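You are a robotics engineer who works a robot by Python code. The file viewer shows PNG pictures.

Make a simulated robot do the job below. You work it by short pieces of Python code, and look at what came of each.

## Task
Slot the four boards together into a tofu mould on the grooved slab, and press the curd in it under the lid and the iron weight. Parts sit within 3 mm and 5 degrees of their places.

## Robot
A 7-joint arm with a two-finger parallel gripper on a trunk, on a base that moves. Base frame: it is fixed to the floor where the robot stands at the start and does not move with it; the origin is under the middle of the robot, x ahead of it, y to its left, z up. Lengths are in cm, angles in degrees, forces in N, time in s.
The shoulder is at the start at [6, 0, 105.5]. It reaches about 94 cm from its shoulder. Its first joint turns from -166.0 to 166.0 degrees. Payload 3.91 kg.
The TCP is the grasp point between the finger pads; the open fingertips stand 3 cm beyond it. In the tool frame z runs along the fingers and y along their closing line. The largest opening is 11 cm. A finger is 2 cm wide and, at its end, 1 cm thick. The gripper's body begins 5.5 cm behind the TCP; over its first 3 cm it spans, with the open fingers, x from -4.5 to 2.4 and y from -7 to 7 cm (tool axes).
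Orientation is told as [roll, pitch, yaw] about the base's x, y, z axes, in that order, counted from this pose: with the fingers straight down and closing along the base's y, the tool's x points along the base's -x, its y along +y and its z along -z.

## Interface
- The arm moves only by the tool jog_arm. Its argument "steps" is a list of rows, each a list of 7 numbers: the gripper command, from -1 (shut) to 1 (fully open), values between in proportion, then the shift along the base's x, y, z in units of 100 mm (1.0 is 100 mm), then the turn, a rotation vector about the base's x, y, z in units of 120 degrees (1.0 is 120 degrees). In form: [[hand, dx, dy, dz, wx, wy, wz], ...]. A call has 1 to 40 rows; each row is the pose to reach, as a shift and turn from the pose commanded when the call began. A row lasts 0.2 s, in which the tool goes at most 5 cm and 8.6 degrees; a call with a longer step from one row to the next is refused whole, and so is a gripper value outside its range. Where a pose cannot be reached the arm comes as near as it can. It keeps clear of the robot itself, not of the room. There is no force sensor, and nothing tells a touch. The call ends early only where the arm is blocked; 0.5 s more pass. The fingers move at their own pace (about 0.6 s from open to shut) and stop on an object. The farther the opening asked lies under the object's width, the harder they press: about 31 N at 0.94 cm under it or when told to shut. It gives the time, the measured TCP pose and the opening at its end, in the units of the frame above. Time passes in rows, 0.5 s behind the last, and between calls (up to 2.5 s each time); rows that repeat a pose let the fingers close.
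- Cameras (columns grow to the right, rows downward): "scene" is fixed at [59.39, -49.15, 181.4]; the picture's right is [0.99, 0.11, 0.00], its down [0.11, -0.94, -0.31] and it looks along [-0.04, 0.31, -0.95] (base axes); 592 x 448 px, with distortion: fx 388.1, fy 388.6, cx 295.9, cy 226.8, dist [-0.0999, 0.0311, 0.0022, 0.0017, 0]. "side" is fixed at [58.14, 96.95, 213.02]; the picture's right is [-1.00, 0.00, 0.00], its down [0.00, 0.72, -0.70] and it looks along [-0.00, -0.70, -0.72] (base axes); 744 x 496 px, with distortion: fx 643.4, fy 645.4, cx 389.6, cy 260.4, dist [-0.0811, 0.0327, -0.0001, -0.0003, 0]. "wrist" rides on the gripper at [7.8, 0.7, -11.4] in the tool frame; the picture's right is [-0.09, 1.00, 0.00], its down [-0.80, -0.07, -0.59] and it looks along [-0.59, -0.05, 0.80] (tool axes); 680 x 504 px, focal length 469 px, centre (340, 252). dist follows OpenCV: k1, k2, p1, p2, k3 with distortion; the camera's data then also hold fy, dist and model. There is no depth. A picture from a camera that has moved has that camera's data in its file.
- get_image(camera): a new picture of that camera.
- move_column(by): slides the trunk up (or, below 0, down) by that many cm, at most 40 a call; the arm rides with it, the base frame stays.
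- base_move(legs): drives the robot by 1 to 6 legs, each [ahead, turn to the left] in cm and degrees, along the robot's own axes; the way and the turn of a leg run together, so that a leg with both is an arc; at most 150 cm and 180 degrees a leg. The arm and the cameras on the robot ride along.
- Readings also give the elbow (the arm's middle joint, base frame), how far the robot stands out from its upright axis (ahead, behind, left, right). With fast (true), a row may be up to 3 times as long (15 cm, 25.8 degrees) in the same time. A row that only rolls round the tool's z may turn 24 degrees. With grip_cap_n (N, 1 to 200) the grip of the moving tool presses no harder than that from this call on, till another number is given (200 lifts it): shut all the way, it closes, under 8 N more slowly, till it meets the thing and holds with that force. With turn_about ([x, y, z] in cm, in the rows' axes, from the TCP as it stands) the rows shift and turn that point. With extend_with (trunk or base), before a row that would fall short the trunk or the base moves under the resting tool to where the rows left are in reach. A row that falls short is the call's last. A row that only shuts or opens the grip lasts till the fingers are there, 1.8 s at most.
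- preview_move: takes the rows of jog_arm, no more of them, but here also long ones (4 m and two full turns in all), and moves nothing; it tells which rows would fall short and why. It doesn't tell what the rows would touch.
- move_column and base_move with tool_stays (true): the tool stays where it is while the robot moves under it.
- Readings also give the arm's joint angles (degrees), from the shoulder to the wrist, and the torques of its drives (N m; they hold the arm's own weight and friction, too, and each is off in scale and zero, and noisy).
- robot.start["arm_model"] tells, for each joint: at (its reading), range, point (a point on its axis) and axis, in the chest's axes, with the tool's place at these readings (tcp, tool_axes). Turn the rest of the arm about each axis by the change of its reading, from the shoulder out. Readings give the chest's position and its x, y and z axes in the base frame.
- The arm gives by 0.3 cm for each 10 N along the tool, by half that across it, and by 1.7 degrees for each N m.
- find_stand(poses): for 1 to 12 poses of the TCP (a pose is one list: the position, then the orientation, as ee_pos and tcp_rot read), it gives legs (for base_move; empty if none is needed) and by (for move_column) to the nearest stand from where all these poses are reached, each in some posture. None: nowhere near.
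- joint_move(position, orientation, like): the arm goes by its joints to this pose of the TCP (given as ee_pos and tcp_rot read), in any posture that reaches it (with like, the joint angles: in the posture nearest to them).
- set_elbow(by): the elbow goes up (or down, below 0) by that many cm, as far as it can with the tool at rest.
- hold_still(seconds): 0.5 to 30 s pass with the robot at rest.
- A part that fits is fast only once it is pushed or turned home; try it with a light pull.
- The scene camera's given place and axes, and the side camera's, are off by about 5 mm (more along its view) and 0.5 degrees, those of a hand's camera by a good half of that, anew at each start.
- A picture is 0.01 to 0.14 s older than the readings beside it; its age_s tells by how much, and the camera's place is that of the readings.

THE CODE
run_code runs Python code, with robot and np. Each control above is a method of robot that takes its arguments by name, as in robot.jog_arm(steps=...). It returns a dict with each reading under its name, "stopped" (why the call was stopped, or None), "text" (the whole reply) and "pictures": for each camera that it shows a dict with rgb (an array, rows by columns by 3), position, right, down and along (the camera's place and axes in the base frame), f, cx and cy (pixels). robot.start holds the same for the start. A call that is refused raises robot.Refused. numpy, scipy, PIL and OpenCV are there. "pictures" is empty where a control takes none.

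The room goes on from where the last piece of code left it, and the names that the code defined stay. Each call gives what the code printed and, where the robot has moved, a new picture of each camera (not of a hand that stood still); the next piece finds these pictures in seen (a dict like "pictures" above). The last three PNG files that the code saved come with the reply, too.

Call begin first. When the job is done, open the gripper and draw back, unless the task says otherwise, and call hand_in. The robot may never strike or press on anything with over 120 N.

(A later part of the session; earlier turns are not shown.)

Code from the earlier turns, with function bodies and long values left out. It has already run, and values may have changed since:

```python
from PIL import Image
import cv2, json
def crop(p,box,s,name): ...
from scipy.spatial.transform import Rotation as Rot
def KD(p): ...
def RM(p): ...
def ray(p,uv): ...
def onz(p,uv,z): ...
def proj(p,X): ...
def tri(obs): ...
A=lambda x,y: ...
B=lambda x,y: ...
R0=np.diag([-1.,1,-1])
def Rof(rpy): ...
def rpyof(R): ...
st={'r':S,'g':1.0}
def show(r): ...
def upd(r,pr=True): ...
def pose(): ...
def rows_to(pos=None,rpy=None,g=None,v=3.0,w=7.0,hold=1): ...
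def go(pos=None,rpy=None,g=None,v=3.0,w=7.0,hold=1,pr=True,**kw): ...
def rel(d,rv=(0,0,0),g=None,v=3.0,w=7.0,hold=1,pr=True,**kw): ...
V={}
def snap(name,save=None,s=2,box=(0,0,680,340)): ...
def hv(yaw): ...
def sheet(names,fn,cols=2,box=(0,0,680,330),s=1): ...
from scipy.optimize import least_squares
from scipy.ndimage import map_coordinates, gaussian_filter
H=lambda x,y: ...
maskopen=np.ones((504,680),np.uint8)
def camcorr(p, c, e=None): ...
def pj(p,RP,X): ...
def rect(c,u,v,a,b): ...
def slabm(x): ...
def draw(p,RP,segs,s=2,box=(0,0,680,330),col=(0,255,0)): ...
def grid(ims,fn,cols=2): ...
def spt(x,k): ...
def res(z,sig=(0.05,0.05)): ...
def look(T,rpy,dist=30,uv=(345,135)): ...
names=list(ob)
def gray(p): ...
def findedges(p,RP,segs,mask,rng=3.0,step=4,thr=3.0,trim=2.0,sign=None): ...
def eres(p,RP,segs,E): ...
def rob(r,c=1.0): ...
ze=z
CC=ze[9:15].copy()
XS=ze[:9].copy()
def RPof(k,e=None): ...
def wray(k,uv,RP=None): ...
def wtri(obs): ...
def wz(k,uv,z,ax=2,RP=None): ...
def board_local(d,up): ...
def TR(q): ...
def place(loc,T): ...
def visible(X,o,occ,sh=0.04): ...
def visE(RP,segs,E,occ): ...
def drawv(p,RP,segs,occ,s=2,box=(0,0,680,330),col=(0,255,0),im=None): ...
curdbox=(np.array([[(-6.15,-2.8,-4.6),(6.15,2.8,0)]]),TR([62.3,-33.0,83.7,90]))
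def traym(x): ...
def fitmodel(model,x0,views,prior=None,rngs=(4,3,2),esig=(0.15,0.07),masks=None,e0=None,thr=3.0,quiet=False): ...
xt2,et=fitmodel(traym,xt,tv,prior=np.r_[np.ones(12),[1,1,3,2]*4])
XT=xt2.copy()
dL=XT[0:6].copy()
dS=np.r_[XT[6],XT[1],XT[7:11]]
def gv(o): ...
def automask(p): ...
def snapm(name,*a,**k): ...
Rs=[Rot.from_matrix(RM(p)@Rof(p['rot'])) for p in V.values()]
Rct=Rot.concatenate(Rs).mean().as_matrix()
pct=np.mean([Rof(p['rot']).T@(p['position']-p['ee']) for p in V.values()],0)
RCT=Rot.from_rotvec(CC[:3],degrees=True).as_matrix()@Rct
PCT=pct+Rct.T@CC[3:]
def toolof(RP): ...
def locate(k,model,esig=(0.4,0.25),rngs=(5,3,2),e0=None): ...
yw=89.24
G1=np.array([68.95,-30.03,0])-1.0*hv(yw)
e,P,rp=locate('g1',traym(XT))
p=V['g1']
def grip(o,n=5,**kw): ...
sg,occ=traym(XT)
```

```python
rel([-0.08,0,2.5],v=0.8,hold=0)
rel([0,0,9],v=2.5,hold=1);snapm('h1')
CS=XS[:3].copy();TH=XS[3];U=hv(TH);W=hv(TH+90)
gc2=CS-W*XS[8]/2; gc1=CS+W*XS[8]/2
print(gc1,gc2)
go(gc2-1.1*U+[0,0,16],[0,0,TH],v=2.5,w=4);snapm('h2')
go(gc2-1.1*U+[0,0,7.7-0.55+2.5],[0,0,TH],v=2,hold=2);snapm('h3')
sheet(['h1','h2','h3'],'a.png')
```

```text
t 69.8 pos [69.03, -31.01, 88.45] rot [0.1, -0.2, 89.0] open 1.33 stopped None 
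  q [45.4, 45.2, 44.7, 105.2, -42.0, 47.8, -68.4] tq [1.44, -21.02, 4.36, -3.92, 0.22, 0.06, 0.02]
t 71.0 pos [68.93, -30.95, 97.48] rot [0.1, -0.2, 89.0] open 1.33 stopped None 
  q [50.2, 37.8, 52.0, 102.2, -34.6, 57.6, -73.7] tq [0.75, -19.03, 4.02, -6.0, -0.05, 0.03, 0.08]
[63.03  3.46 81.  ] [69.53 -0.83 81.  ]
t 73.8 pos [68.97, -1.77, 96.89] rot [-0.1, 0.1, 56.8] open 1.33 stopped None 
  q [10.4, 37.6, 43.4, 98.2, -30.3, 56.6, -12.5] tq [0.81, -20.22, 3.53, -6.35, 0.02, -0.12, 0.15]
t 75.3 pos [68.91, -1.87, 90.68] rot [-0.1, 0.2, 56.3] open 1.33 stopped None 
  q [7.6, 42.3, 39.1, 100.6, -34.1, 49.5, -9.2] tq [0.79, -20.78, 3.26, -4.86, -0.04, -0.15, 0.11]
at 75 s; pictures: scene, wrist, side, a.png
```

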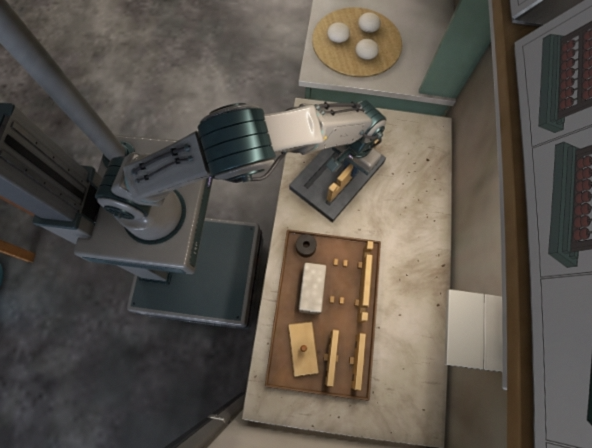

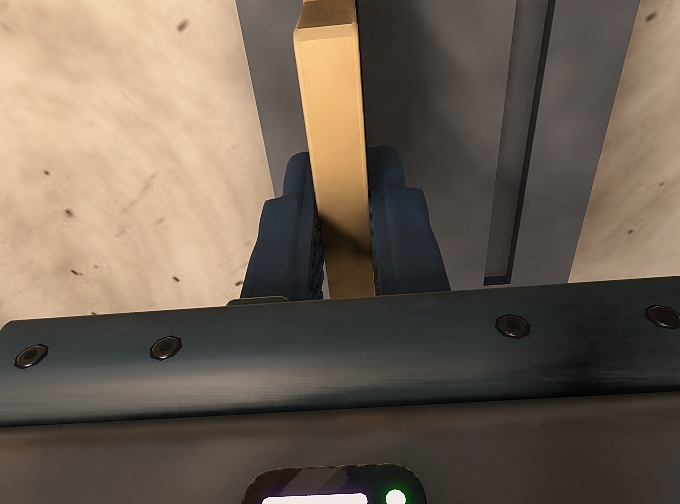

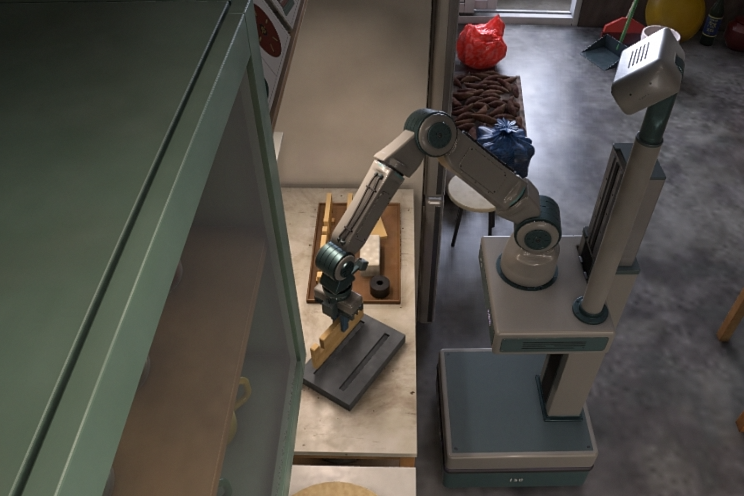

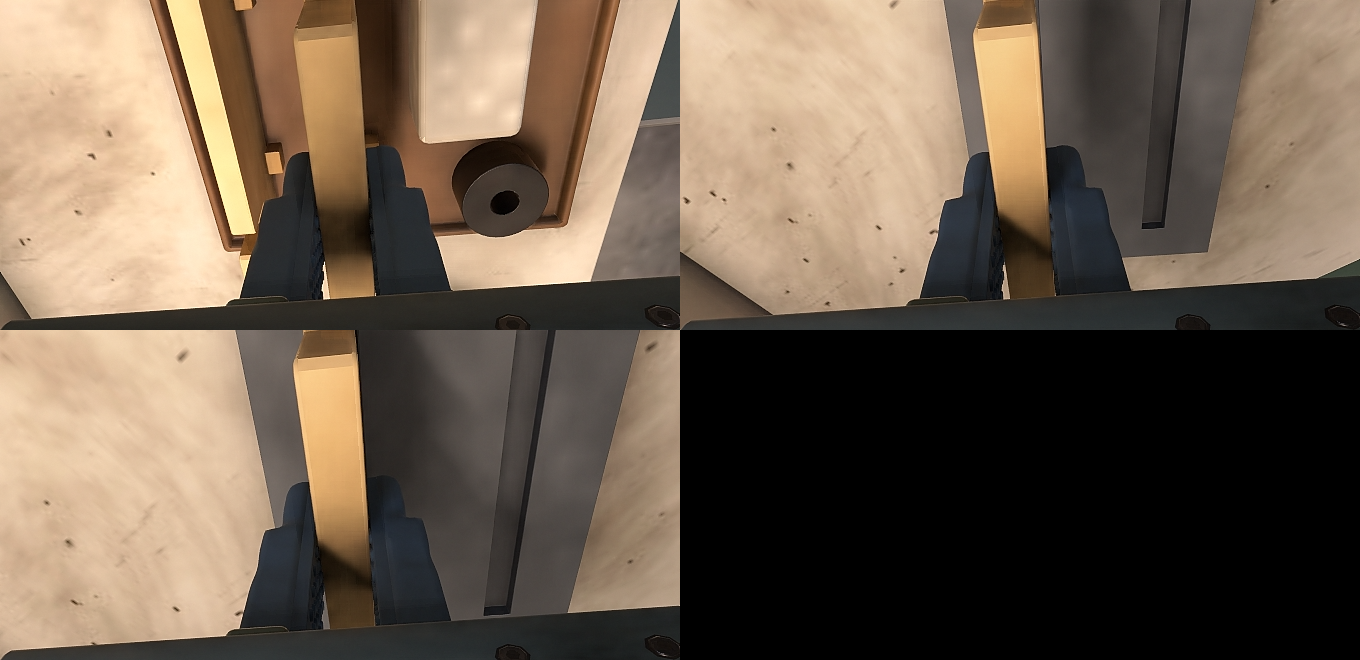

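```python
RPH=(RCT@R0,R0@PCT)   # camera in the upright hand frame
def inhand(keys,local,q0,prior,rngs=(5,3,2),pr=True):
    s,b=local;q=np.array(q0,float)
    for rng in rngs:
        T=TR(q);sg=place(s,T);EE=[visE(RPH,sg,findedges(V[k],RPH,sg,V[k]['mask'],rng),[(b,T)]) for k in keys]
        f=least_squares(lambda q:np.concatenate([rob(eres(V[k],RPH,place(s,TR(q)),E),.25*rng+.1)/.8 for k,E in zip(keys,EE)]+[(q-q0)/prior]),q);q=f.x
    if pr: print('in hand',q,'sd',np.sqrt(np.diag(np.linalg.inv(f.jac.T@f.jac))),'n',[len(E) for E in EE])
    return q
def held(k,e,q):
    P,R=toolof(RPof(k,e));Rh=R@R0;T=TR(q);return Rh@T[0],P+Rh@T[1]
def inslab(X): return (np.array(X)-CS)@np.array([U,W,[0,0,1]]).T
locL=board_local(dL,True);locS=board_local(dS,False)
for k in('h1','h2','h3'): qh=inhand([k],locL,[1.15,-0.1,0.55,0,0,0],np.array([.3,.3,.2,1,.15,.3]))
qh=inhand(['h1','h2','h3'],locL,[1.15,-0.1,0.55,0,0,0],np.array([.3,.3,.2,1,.15,.3]))
world=[]   # placed parts: (local,T)
def check(k,local,q,d,esig=(0.2,0.15),fn='a.png',extra=None):
    segs=np.concatenate([slabm(XS)]+[place(l[0],T) for l,T in world]);occ=[(l[1],T) for l,T in world]
    Th=held(k,None,q)
    e,P,rp=locate(k,(segs,occ+[(local[1]+np.array([[-.1]*3,[.1]*3]),Th)]),esig,rngs=(4,3,2))
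    Th=held(k,e,q);L,h=d[0],d[2]
    for nm,pt in(('bottom -',(-L/2,0,-h)),('bottom c',(0,0,-h)),('bottom +',(L/2,0,-h)),('top c',(0,0,0))):
        print('  ',nm,inslab(place(np.array(pt,float),Th)))
    print('   rpy',Rot.from_matrix(Th[0]).as_euler('xyz',degrees=True)-[0,0,TH])
    if fn:
        oc=occ+[(local[1],Th)];im=drawv(V[k],RPof(k,e),segs,oc);im=drawv(V[k],RPof(k,e),place(local[0],Th),oc,col=(255,0,0),im=im);Image.fromarray(im).save(fn)
    return Th
check('h2',locL,qh,dL,fn=None);Th=check('h3',locL,qh,dL);print('target v',-XS[8]/2)
```

```text
in hand [ 1.18 -0.06  0.55  0.07  0.1  -0.2 ] sd [0.01 0.01 0.05 0.07 0.14 0.27] n [90]
in hand [ 1.17 -0.05  0.58  0.22  0.06 -0.18] sd [0.01 0.01 0.05 0.09 0.14 0.29] n [75]
in hand [ 1.16 -0.05  0.63  0.12  0.08 -0.19] sd [0.01 0.01 0.05 0.09 0.14 0.28] n [71]
in hand [ 1.18 -0.05  0.6   0.15  0.24 -0.56] sd [0.01 0.   0.03 0.05 0.11 0.21] n [91, 76, 71]
h2 n 165 med 0.1 seen tcp [68.9  -1.96 96.84] [-0.27  0.15 56.9 ] read [68.97 -1.77 96.89] [-0.1  0.1 56.8]
   bottom - [-10.    -4.12   8.66]
   bottom c [-0.06 -4.03  8.73]
   bottom + [ 9.88 -3.95  8.8 ]
   top c [-0.11 -4.03 16.45]
   rpy [-0.02 -0.41  0.47]
h3 n 138 med 0.08 seen tcp [68.85 -1.93 90.73] [-0.24  0.05 56.38] read [68.91 -1.87 90.68] [-0.1  0.2 56.3]
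   bottom - [-9.99 -3.98  2.53]
   bottom c [-0.05 -3.98  2.62]
   bottom + [ 9.89 -3.99  2.71]
   top c [-0.12 -3.98 10.33]
   rpy [ 0.   -0.51 -0.05]
target v -3.890104266476927
at 75 s; pictures: a.png
```

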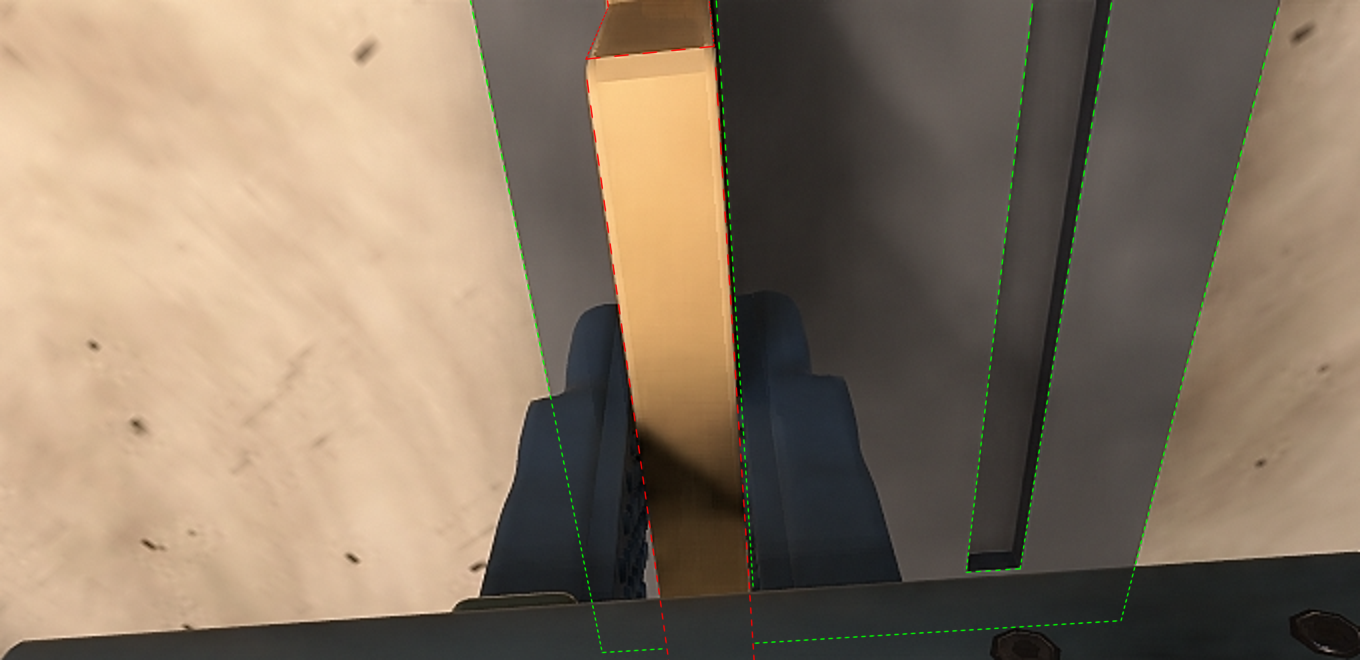

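```python
def rs(du,dv,dz,dyaw=0,**k): return rel(du*U+dv*W+np.array([0,0,dz]),(0,0,dyaw),**k)
qh=np.array([1.175,-0.05,0.58,0.14,0.1,-0.25])
rs(0.05,0.09,-2.2,v=0.8,hold=2);snapm('h4');Th=check('h4',locL,qh,dL)
```

```text
t 76.4 pos [68.9, -1.7, 88.63] rot [-0.1, 0.2, 56.3] open 1.33 stopped None 
  q [7.3, 44.8, 38.8, 101.1, -36.8, 47.6, -7.0] tq [0.85, -21.87, 3.47, -4.92, -0.02, 0.03, 0.11]
h4 n 124 med 0.07 seen tcp [68.82 -1.89 88.51] [-0.14  0.11 56.35] read [68.9  -1.7  88.63] [-0.1  0.2 56.3]
   bottom - [-10.02  -3.93   0.35]
   bottom c [-0.08 -3.94  0.38]
   bottom + [ 9.86 -3.96  0.4 ]
   top c [-0.1  -3.93  8.09]
   rpy [-0.04 -0.14 -0.09]
at 76 s; pictures: scene, wrist, side, a.png
```

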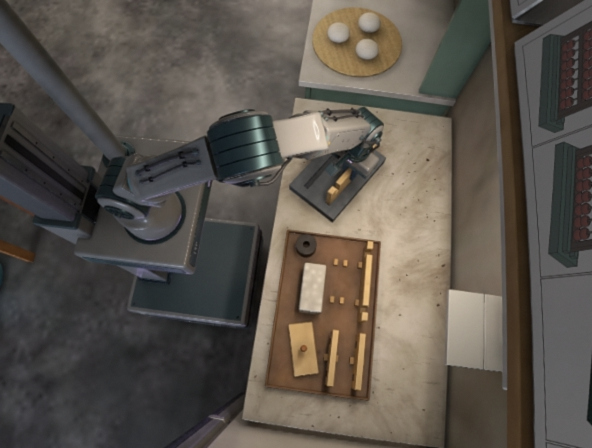

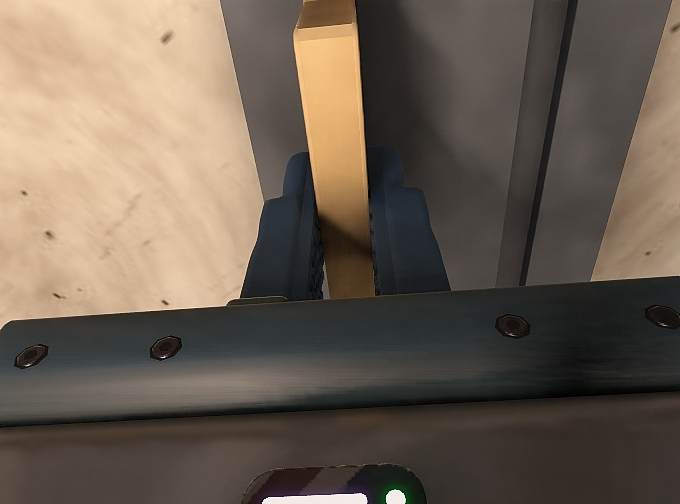

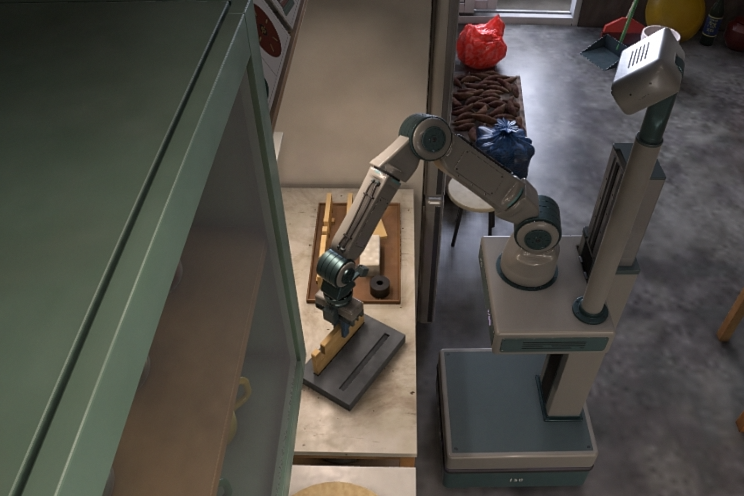

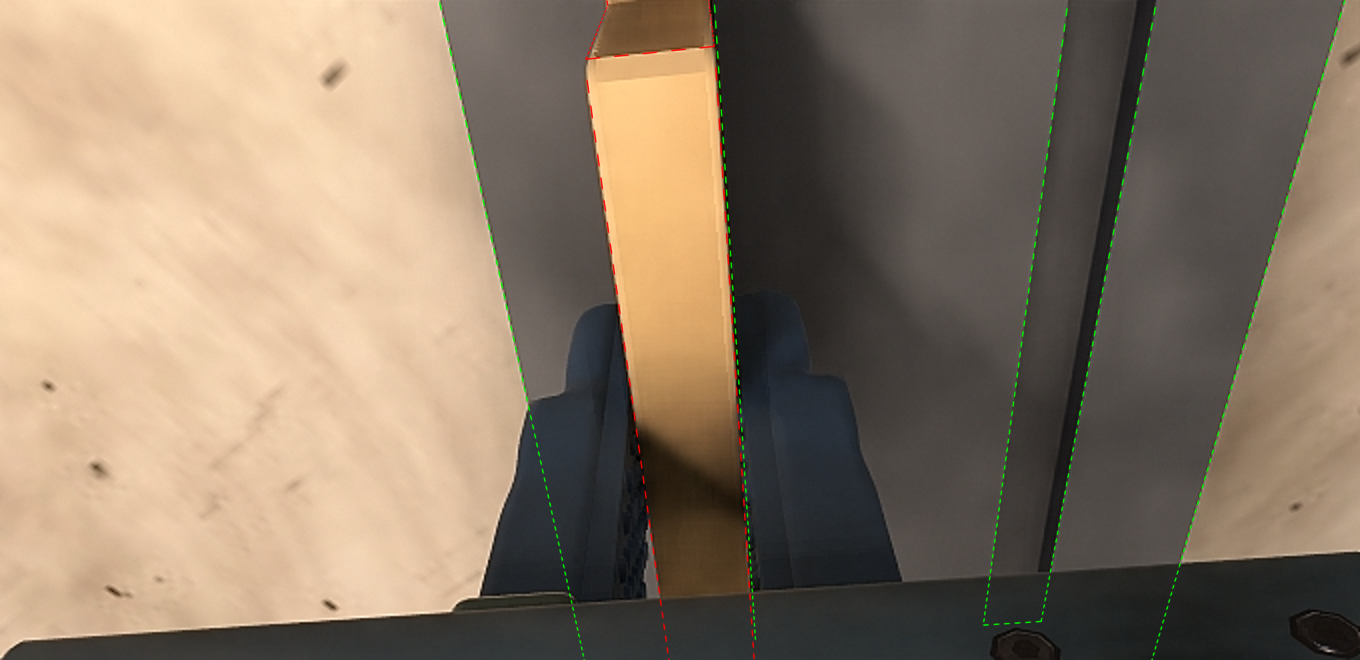

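```python
rs(0.03,0.05,0,0.05,hold=1)
rs(0,0,-0.7,v=0.25,hold=2);snapm('h5');Th=check('h5',locL,qh,dL)
```

```text
t 76.9 pos [68.92, -1.71, 88.64] rot [-0.1, 0.2, 56.3] open 1.33 stopped None 
  q [7.3, 44.7, 38.8, 101.1, -36.9, 47.6, -7.1] tq [1.41, -21.56, 4.11, -4.82, 0.07, 0.06, 0.06]
t 78.0 pos [68.74, -1.8, 87.8] rot [-0.1, 0.1, 56.3] open 1.33 stopped None 
  q [6.9, 45.3, 38.3, 101.2, -37.3, 46.8, -6.7] tq [1.72, -22.22, 3.49, -4.26, 0.13, -0.01, 0.08]
h5 n 118 med 0.07 seen tcp [68.81 -1.81 87.79] [-0.2   0.14 56.41] read [68.74 -1.8  87.8 ] [-0.1  0.1 56.3]
   bottom - [-9.97 -3.89 -0.37]
   bottom c [-0.03 -3.9  -0.35]
   bottom + [ 9.91 -3.9  -0.33]
   top c [-0.05 -3.88  7.37]
   rpy [-0.1  -0.11 -0.02]
at 78 s; pictures: scene, wrist, side, a.png
```

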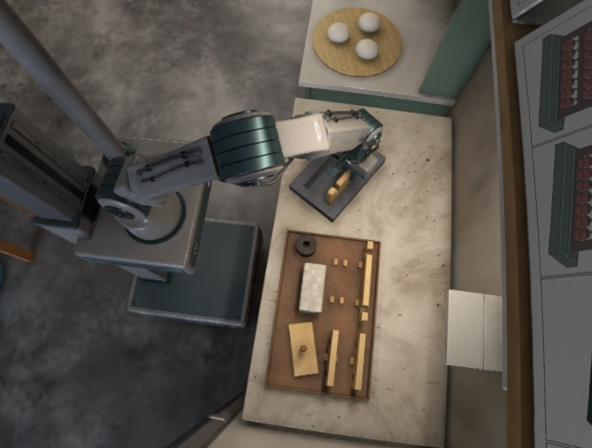

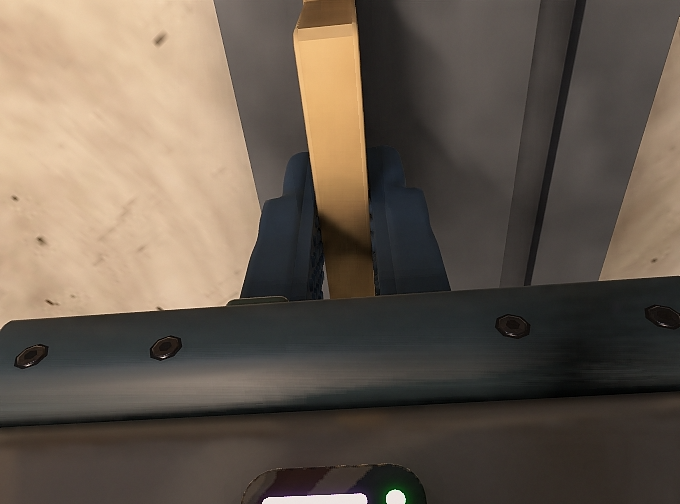

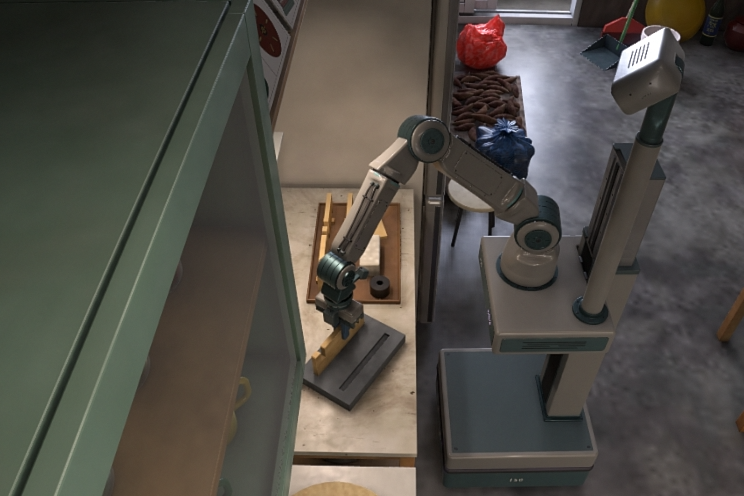

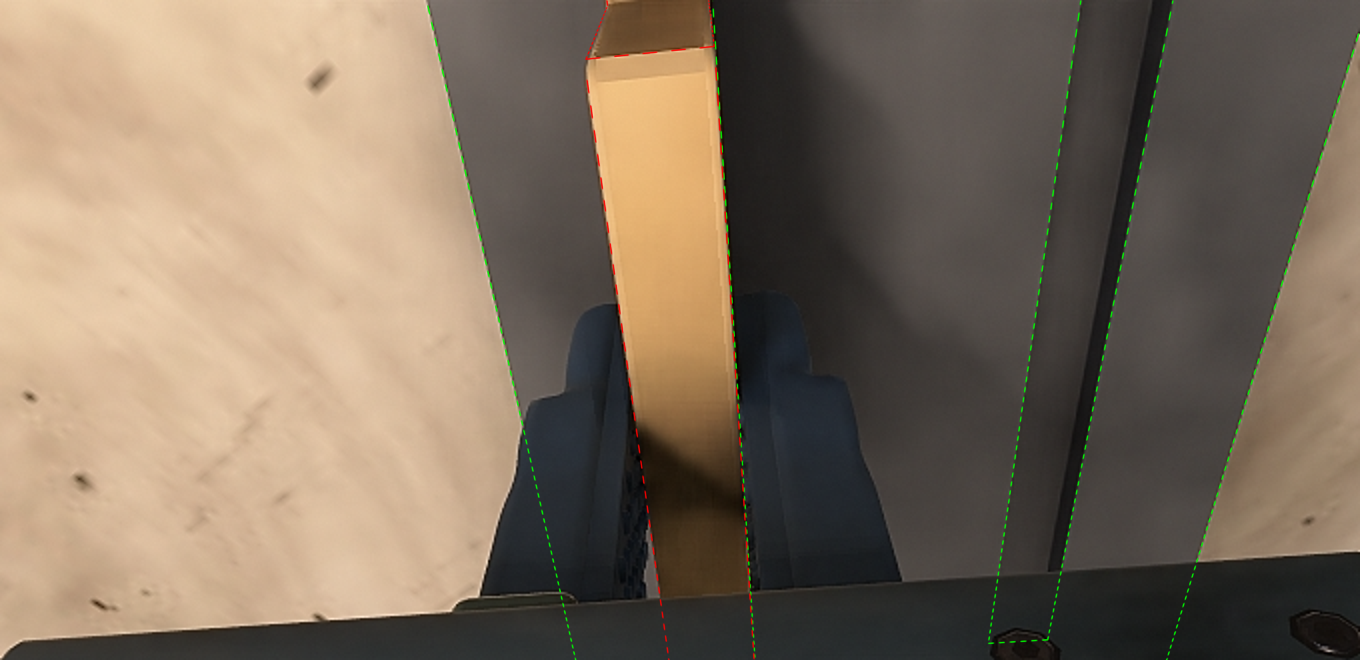

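```python
rs(0,0,-0.4,v=0.2,hold=2);snapm('h6');Th=check('h6',locL,qh,dL,fn=None)
rs(0,0,-0.25,v=0.2,hold=2);snapm('h7');Th=check('h7',locL,qh,dL,fn=None)
inhand(['h7'],locL,qh,np.array([.3,.3,.2,1,.15,.3]))
```

```text
t 78.9 pos [68.73, -1.72, 87.36] rot [-0.2, -0.2, 56.3] open 1.33 stopped None 
  q [6.8, 45.5, 38.0, 101.5, -37.6, 46.1, -6.4] tq [1.52, -19.88, 3.23, -3.27, 0.14, -0.07, 0.01]
h6 n 121 med 0.09 seen tcp [68.7  -1.84 87.5 ] [-0.29 -0.22 56.32] read [68.73 -1.72 87.36] [-0.2 -0.2 56.3]
   bottom - [-10.    -3.82  -0.71]
   bottom c [-0.06 -3.84 -0.62]
   bottom + [ 9.87 -3.86 -0.54]
   top c [-0.13 -3.81  7.09]
   rpy [-0.19 -0.47 -0.12]
t 79.8 pos [68.72, -1.72, 87.36] rot [-0.2, -0.2, 56.3] open 1.33 stopped None 
  q [6.8, 45.6, 38.0, 101.5, -37.6, 46.1, -6.4] tq [0.34, -17.85, 2.16, -3.05, 0.13, 0.25, 0.03]
h7 n 125 med 0.1 seen tcp [68.7  -1.84 87.5 ] [-0.26 -0.23 56.31] read [68.72 -1.72 87.36] [-0.2 -0.2 56.3]
   bottom - [-10.    -3.81  -0.71]
   bottom c [-0.07 -3.83 -0.62]
   bottom + [ 9.87 -3.85 -0.54]
   top c [-0.13 -3.81  7.09]
   rpy [-0.16 -0.48 -0.12]
in hand [ 1.16 -0.05  0.65  0.1   0.18 -0.49] sd [0.01 0.01 0.05 0.1  0.14 0.27] n [69]
at 80 s; pictures: scene, wrist, side
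```

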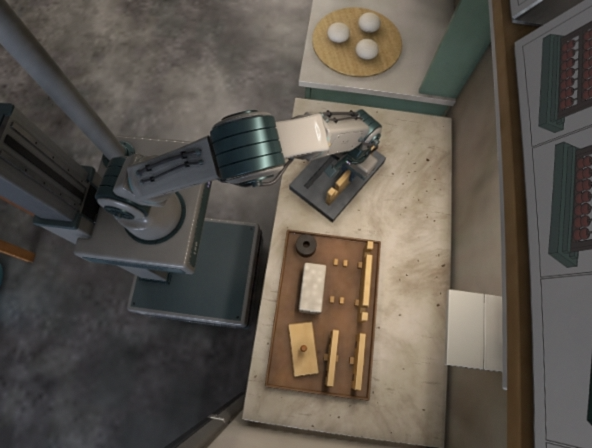

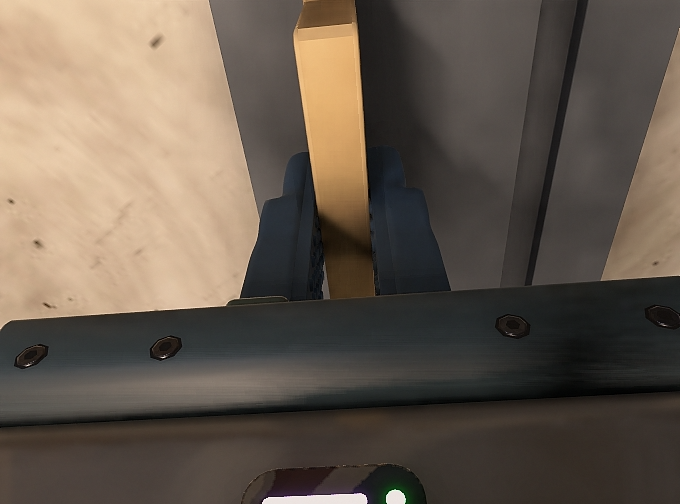

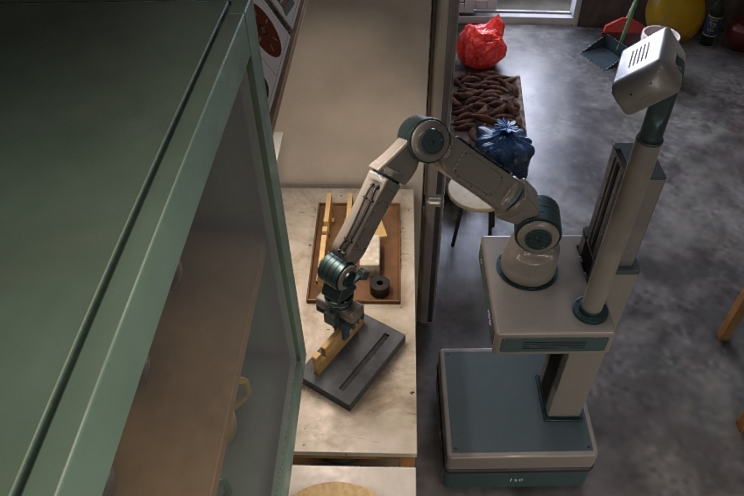

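```python
rs(0,0,0.25,v=0.25,hold=1)
grip(3.6,5)
rs(0,0,9,v=2,hold=1)
go(CS-4.0*hv(-33.4)+[0,0,19],[0,0,-33.4],hold=2);snapm('p1','a.png')
def grm(x):
    c=CS+[0,0,-x[0]];return np.array(rect(c+W*XS[8]/2,U,W,XS[6]/2,XS[7]/2)+rect(c-W*XS[8]/2,U,W,XS[6]/2,XS[7]/2))
for k,uv in(('s1',H(690,142)),('s9',(350,79))): pass
ims=[]
for dd in(0.6,0.8):
    for k,bx in(('s9',(150,40,300,120)),('s1',(150,40,300,120))):
        i=names.index(k);ims.append(draw(V[k],camcorr(V[k],CC,ze[15+6*i:21+6*i]),grm([dd]),5,bx))
grid(ims,'b.png')
```

```text
t 80.3 pos [68.74, -1.74, 87.36] rot [-0.1, -0.3, 56.2] open 1.33 stopped None 
  q [6.9, 45.5, 38.1, 101.5, -37.4, 46.2, -6.6] tq [1.22, -20.02, 2.0, -4.05, -0.04, 0.53, 0.05]
t 81.7 pos [68.72, -1.76, 87.31] rot [0.1, -0.1, 56.4] open 3.53 stopped None 
  q [6.9, 45.6, 38.1, 101.4, -37.3, 46.3, -6.7] tq [1.45, -21.47, 3.21, -4.15, 0.07, -0.03, 0.1]
t 83.2 pos [68.78, -1.73, 96.23] rot [0.1, -0.1, 56.4] open 3.53 stopped None 
  q [10.3, 37.8, 43.1, 98.6, -30.2, 55.9, -12.0] tq [0.71, -19.66, 3.03, -5.37, 0.02, 0.03, 0.06]
t 86.3 pos [62.97, 3.62, 100.15] rot [0.1, -0.1, -33.3] open 3.53 stopped None 
  q [-9.4, 25.6, 24.8, 103.3, -13.1, 53.7, 73.1] tq [1.7, -17.97, 1.51, -6.53, 0.06, -0.01, 0.08]
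at 86 s; pictures: scene, wrist, side, a.png, b.png
```

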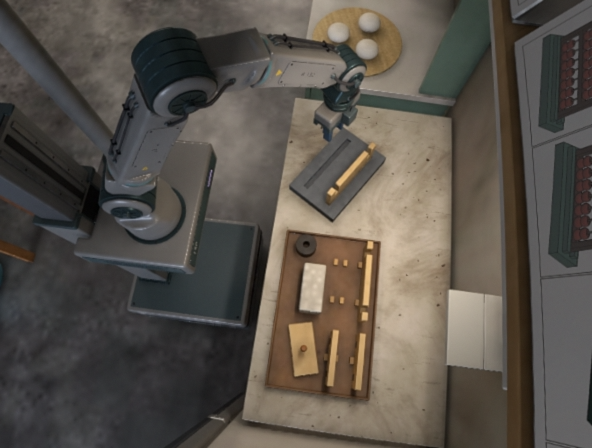

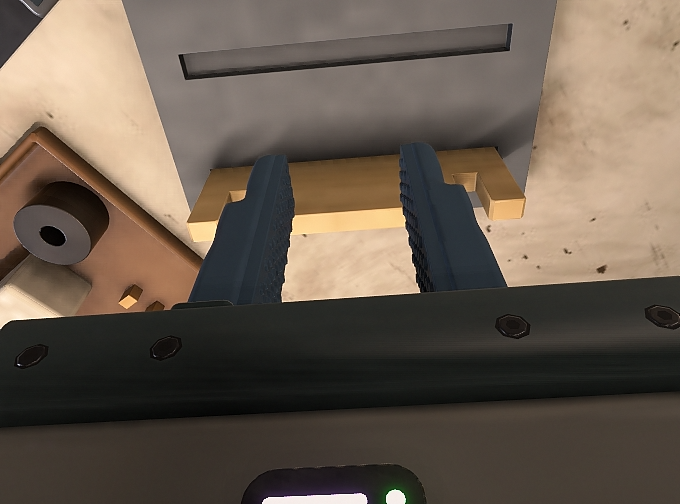

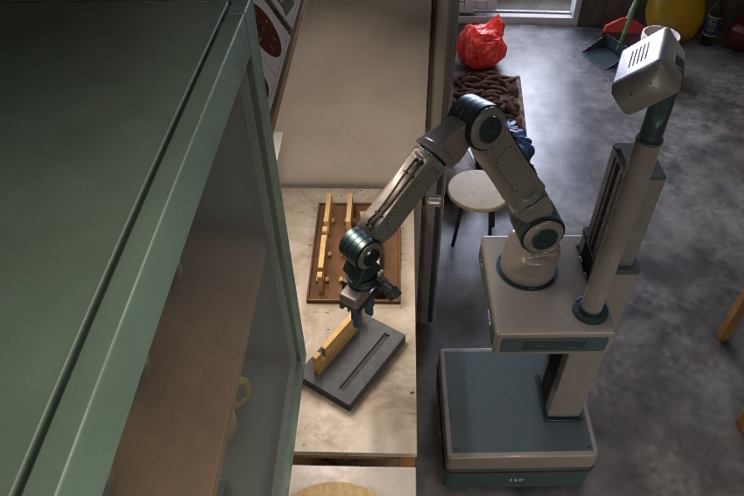

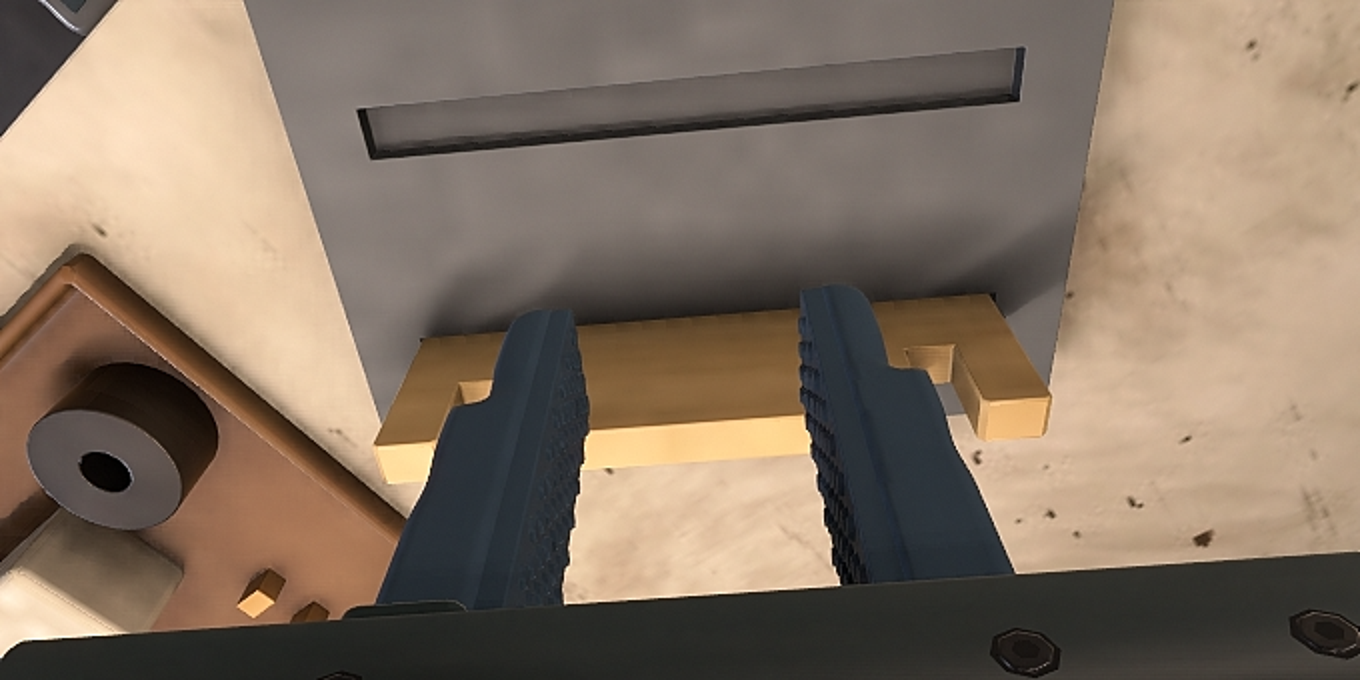

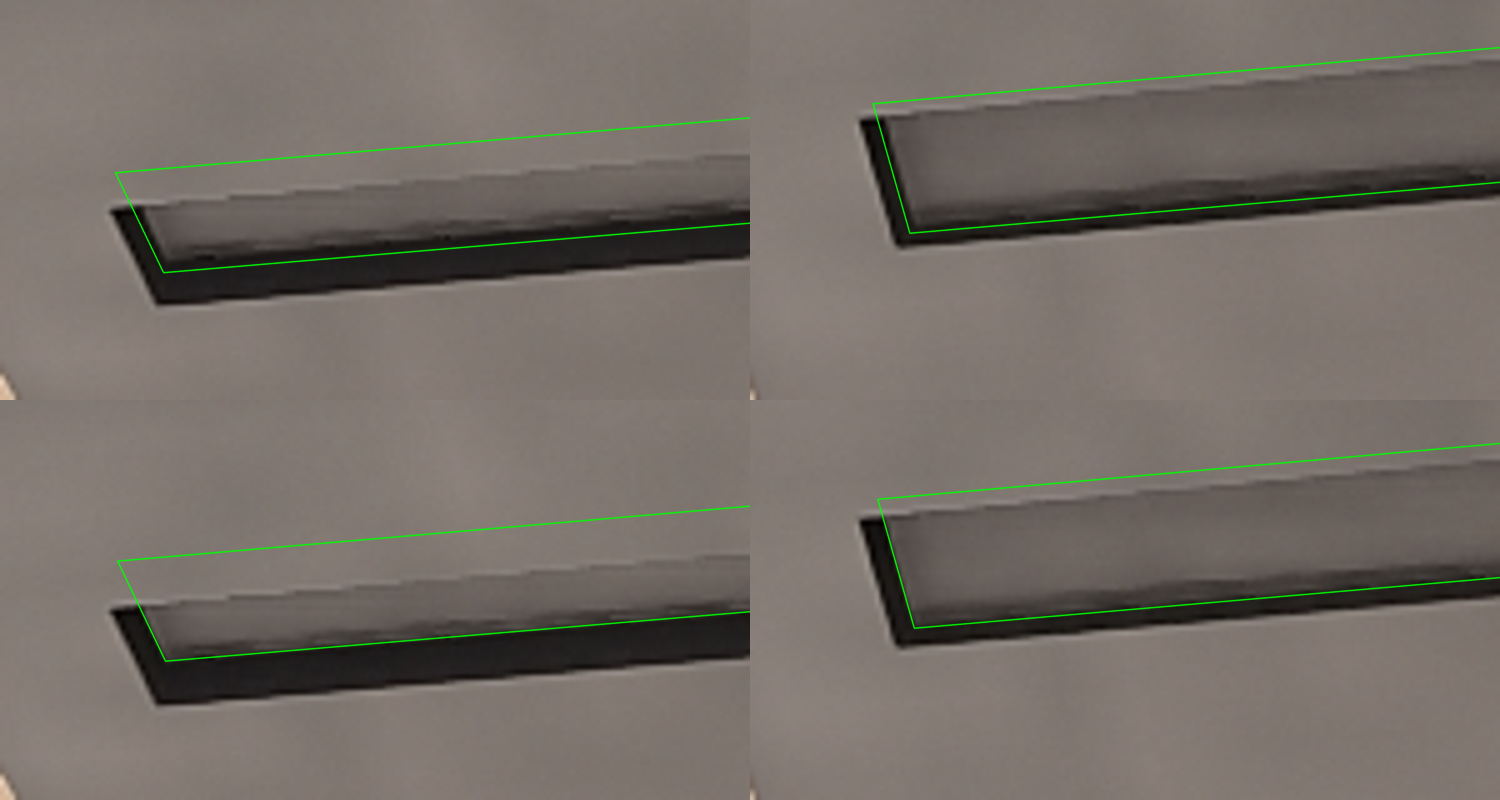

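```python
go(CS-2.0*hv(-33.4)+[0,0,19],[0,0,-33.4],g=1,hold=3);snapm('p2')
go(CS-4.0*hv(20)-2*W+[0,0,20],[0,0,20],hold=2);snapm('p3')
def sq(u,v,z,yaw=0,lean=0,tilt=0): return TR([*(CS+u*U+v*W+[0,0,z]),TH+yaw,lean,tilt])
slabbox=(np.array([[(-12.5,-8,-2.5),(12.5,8,0)]]),sq(0,0,-0.01))
def asm(locs):
    def m(x):
        segs=[slabm(XS)];occ=[slabbox]
        for i,l in enumerate(locs):
            T=sq(*x[6*i:6*i+6]);segs.append(place(l[0],T));occ.append((l[1],T))
        return np.concatenate(segs),occ
    return m
m=asm([locL]);vs=['p1','p2','p3']
xa,ea=fitmodel(m,np.array([0,-3.89,7.0,0,0,0]),vs,prior=np.array([.3,.3,.3,1,1,1]),esig=(.3,.15))
grid([drawv(V[k],RPof(k,ea[i]),*m(xa),1.6,(100,20,600,310)) for i,k in enumerate(vs)][1:],'a.png')
```

```text
t 87.2 pos [64.54, 2.34, 99.91] rot [-0.1, 0.0, -33.4] open 10.98 stopped None 
  q [-8.0, 26.9, 24.1, 101.5, -13.2, 54.3, 70.9] tq [1.6, -19.38, 1.58, -6.17, 0.03, 0.02, 0.12]
t 89.5 pos [64.23, -1.11, 101.13] rot [0.1, 0.0, 19.9] open 10.98 stopped None 
  q [5.9, 26.1, 37.2, 104.4, -18.6, 55.9, 19.1] tq [0.79, -17.13, 1.42, -6.01, 0.07, -0.03, 0.1]
cost 50.9 n 1359 
x [-0.04 -3.86  6.92 -0.05 -0.01  0.17] 
sd [0.02 0.01 0.02 0.06 0.14 0.13]
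at 90 s; pictures: scene, wrist, side, a.png
```

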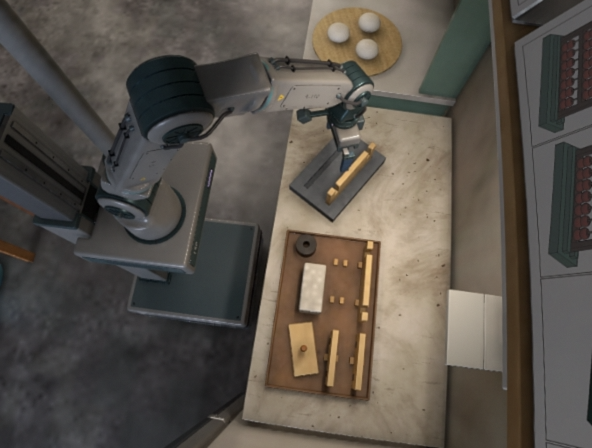

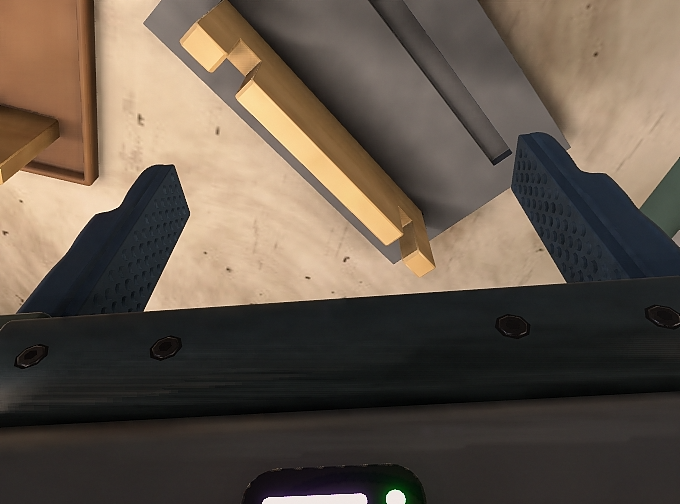

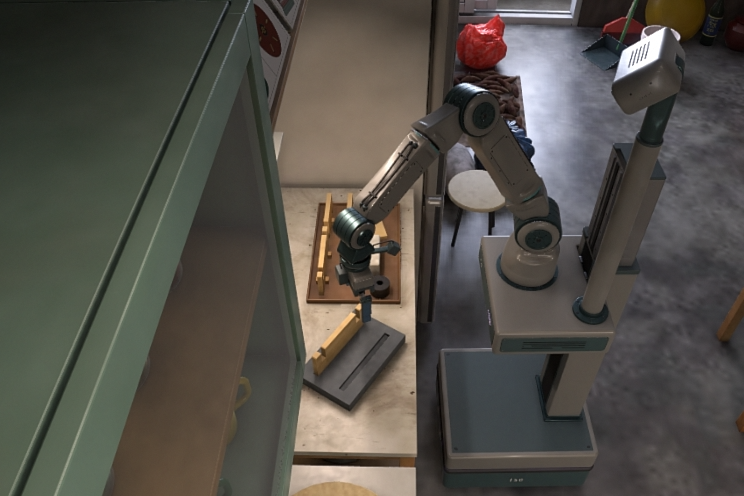

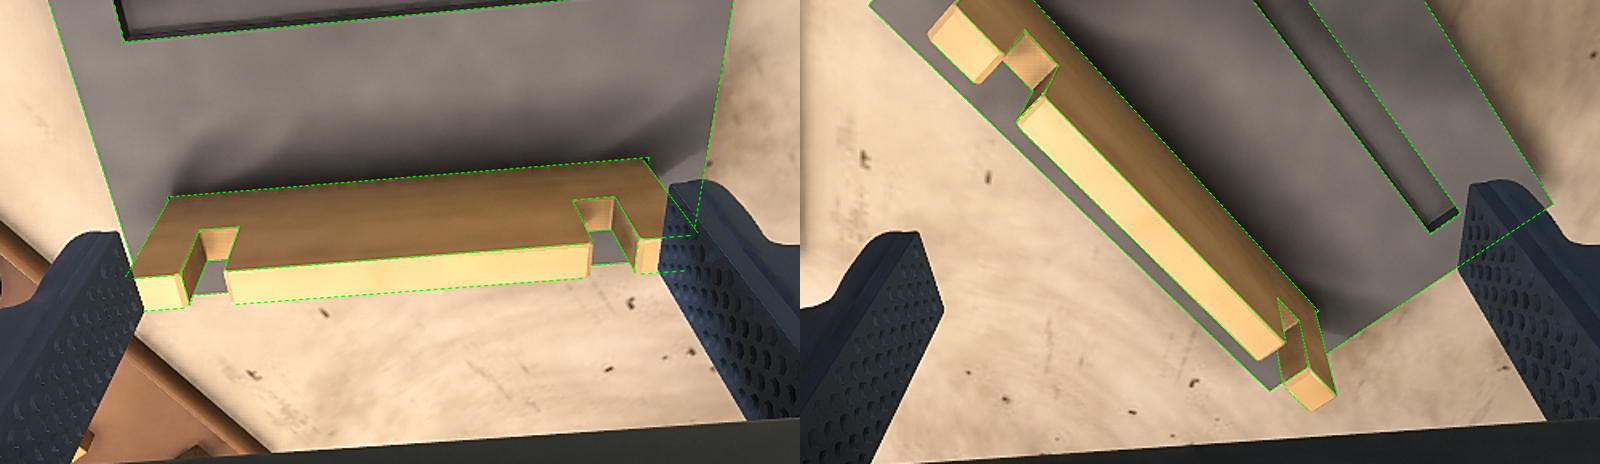

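```python
world=[(locL,sq(*xa))]
def traysub(idx):
    segs=[];occ=[curdbox]
    for i in idx:
        d=dL if i<2 else dS;q=XT[12+4*i:16+4*i];s,b=board_local(d,i<2);T=TR([q[0],q[1],XT[11]+d[2],q[2],0])
        s=s[~(s[:,:,2]<-d[2]+0.2).all(1)]
        segs.append(place(s,T));occ.append((b,T))
    return np.concatenate(segs),occ
G2=np.array([75.42,-30.12,0])-1.2*hv(yw)+0.05*hv(yw+90)
go(G2+[0,0,98],[0,0,yw],g=gv(3.6))
go(G2+[0,0,90.5],[0,0,yw],hold=2);snapm('g2')
e,P,rp=locate('g2',traysub([1,2,3]),esig=(0.15,0.15));print('want',G2)
rel([*(G2-P)[:2],85.9-P[2]],(0,0,yw-rp[2]),v=1.5,hold=2);snapm('g2b')
e,P,rp=locate('g2b',traysub([1,2,3]),esig=(0.15,0.15))
Image.fromarray(drawv(V['g2b'],RPof('g2b',e),*traysub([1,2,3]))).save('a.png')
```

```text
t 92.3 pos [75.37, -31.36, 97.96] rot [0.2, -0.2, 89.4] open 3.6 stopped None 
  q [41.3, 44.1, 46.6, 87.0, -34.1, 64.2, -76.8] tq [0.96, -21.94, 3.56, -5.28, 0.0, -0.1, 0.09]
t 93.5 pos [75.27, -31.43, 90.43] rot [-0.3, 0.4, 89.4] open 3.6 stopped None 
  q [39.7, 49.2, 43.2, 90.9, -39.4, 55.6, -72.8] tq [0.6, -22.49, 4.24, -4.86, -0.08, -0.09, 0.13]
g2 n 106 med 0.11 seen tcp [ 75.28 -31.51  90.4 ] [-0.42  0.31 89.44] read [ 75.27 -31.43  90.43] [-0.3  0.4 89.4]
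want [ 75.35 -31.32   0.  ]
t 94.8 pos [75.39, -31.17, 85.96] rot [-0.2, 0.4, 88.8] open 3.6 stopped None 
  q [37.7, 52.8, 40.1, 91.5, -41.6, 51.2, -70.6] tq [1.29, -23.32, 4.27, -4.44, 0.03, -0.13, 0.19]
g2b n 87 med 0.21 seen tcp [ 75.33 -31.31  85.9 ] [-0.18  0.36 88.92] read [ 75.39 -31.17  85.96] [-0.2  0.4 88.8]
at 95 s; pictures: scene, wrist, side, a.png
```

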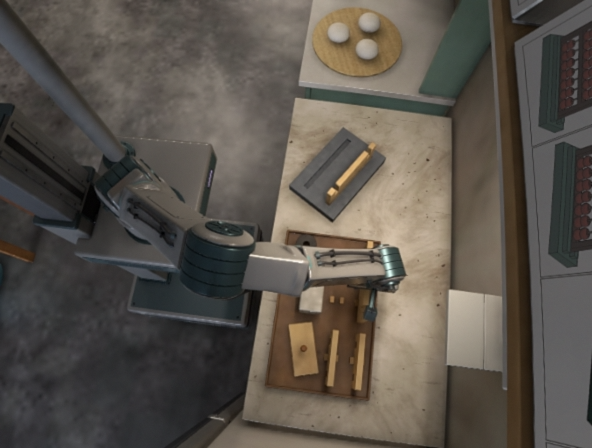

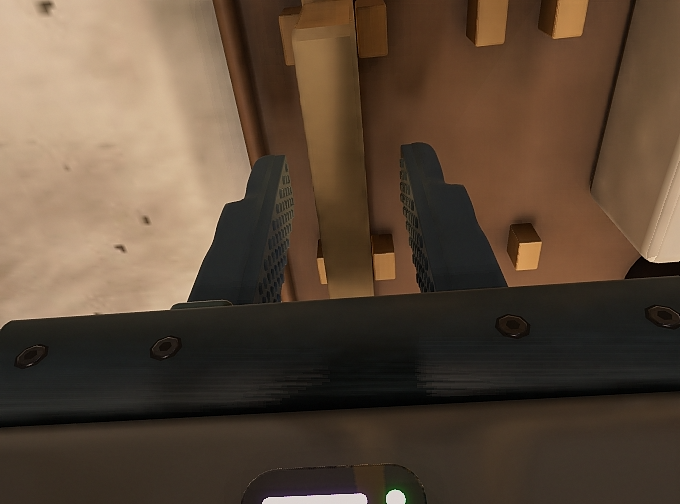

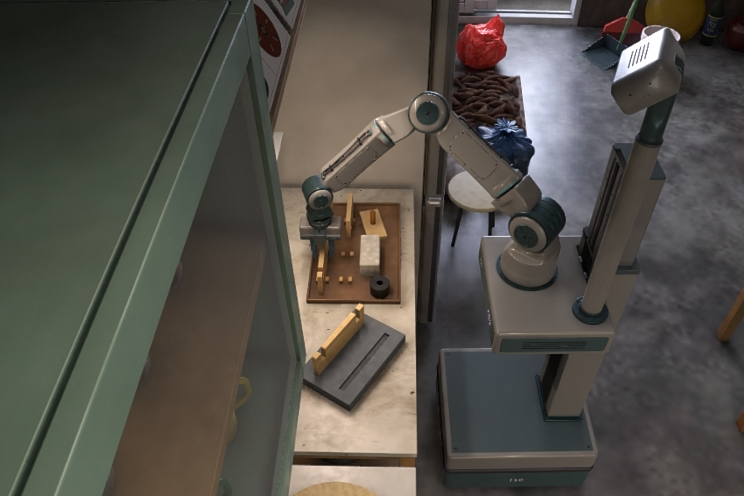

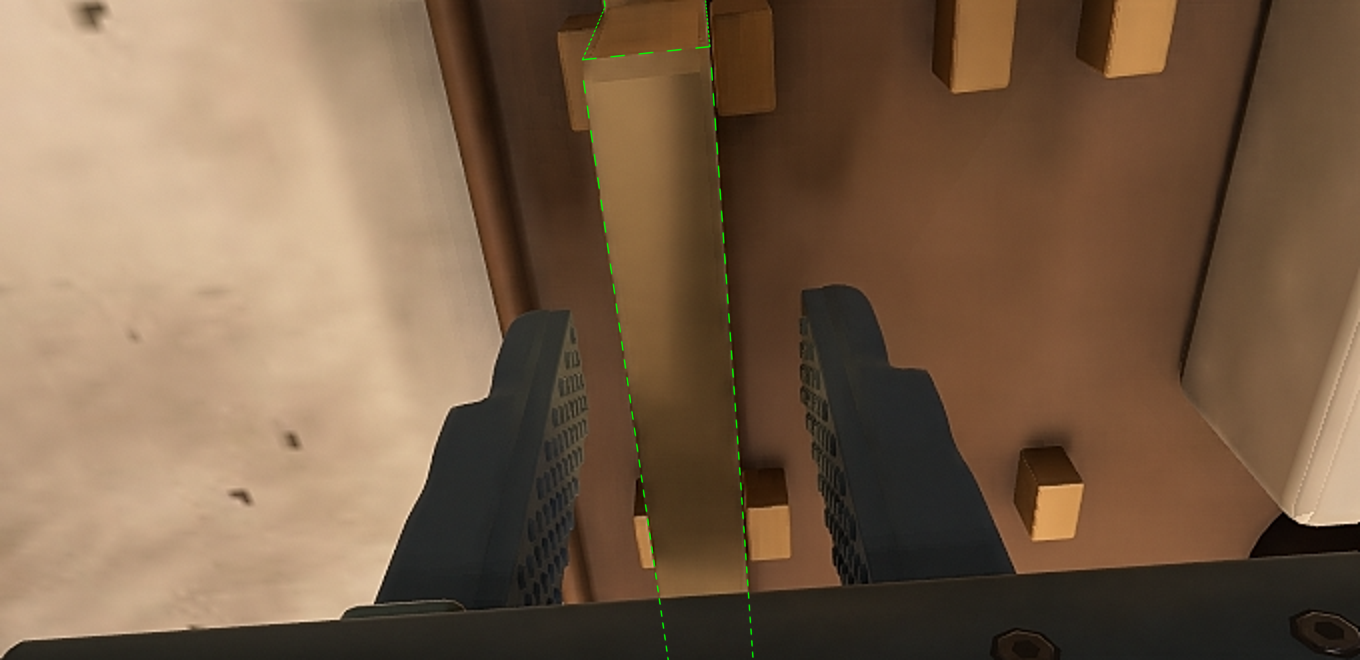

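```python
grip(0,6)
rel([0,0,2.5],v=0.8,hold=0,pr=False)
rel([0,0,10],v=2.5,hold=1);snapm('i1')
go(gc1-1.2*U+[0,0,17.5],[0,0.3,TH],v=2.5,w=4);snapm('i2')
go(gc1-1.2*U+[0,0,7.7-0.55+3.0],[0,0.3,TH],v=2,hold=2);snapm('i3')
qh=inhand(['i1','i2','i3'],locL,[1.18,-0.05,0.52,0.1,0.1,-0.35],np.array([.3,.3,.07,1,.1,.15]))
check('i2',locL,qh,dL,fn=None);Th=check('i3',locL,qh,dL);print('target v',XS[8]/2)
```

```text
t 96.4 pos [75.4, -31.18, 85.96] rot [-0.2, 0.3, 88.8] open 1.36 stopped None 
  q [37.7, 52.8, 40.2, 91.5, -41.6, 51.3, -70.6] tq [1.18, -23.48, 3.48, -5.18, 0.06, -0.05, 0.16]
t 98.8 pos [75.45, -31.04, 98.43] rot [-0.2, 0.4, 88.7] open 1.34 stopped None 
  q [41.4, 43.4, 47.3, 87.5, -34.6, 64.1, -75.4] tq [0.52, -21.59, 4.21, -6.29, 0.04, 0.05, 0.11]
t 102.5 pos [62.17, 2.44, 98.53] rot [0.1, 0.0, 56.9] open 1.34 stopped None 
  q [6.4, 30.3, 44.7, 106.5, -26.0, 53.9, -6.8] tq [1.16, -18.12, 2.77, -5.47, 0.14, 0.06, 0.13]
t 103.7 pos [62.6, 2.34, 91.15] rot [-0.1, 0.7, 56.4] open 1.34 stopped None 
  q [1.5, 37.0, 38.5, 108.8, -32.1, 45.9, -1.7] tq [1.11, -20.04, 2.85, -5.28, 0.18, 0.03, 0.14]
in hand [ 1.18 -0.08  0.61  0.06  0.12 -0.32] sd [0.02 0.01 0.05 0.08 0.09 0.15] n [59, 24, 23]
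i2 n 297 med 0.08 seen tcp [62.3   2.22 98.6 ] [ 0.17  0.1  56.97] read [62.17  2.44 98.53] [ 0.1  0.  56.9]
   bottom - [-10.16   3.71  10.46]
   bottom c [-0.23  3.79 10.5 ]
   bottom + [ 9.71  3.87 10.53]
   top c [-0.26  3.75 18.21]
   rpy [ 0.29 -0.22  0.46]
i3 n 206 med 0.1 seen tcp [62.56  2.27 91.17] [-0.03  0.99 56.65] read [62.6   2.34 91.15] [-0.1  0.7 56.4]
   bottom - [-10.1    3.54   3.16]
   bottom c [-0.16  3.57  3.05]
   bottom + [9.77 3.59 2.93]
   top c [-0.07  3.55 10.76]
   rpy [0.09 0.68 0.14]
target v 3.890104266476927
at 104 s; pictures: scene, wrist, side, a.png
```

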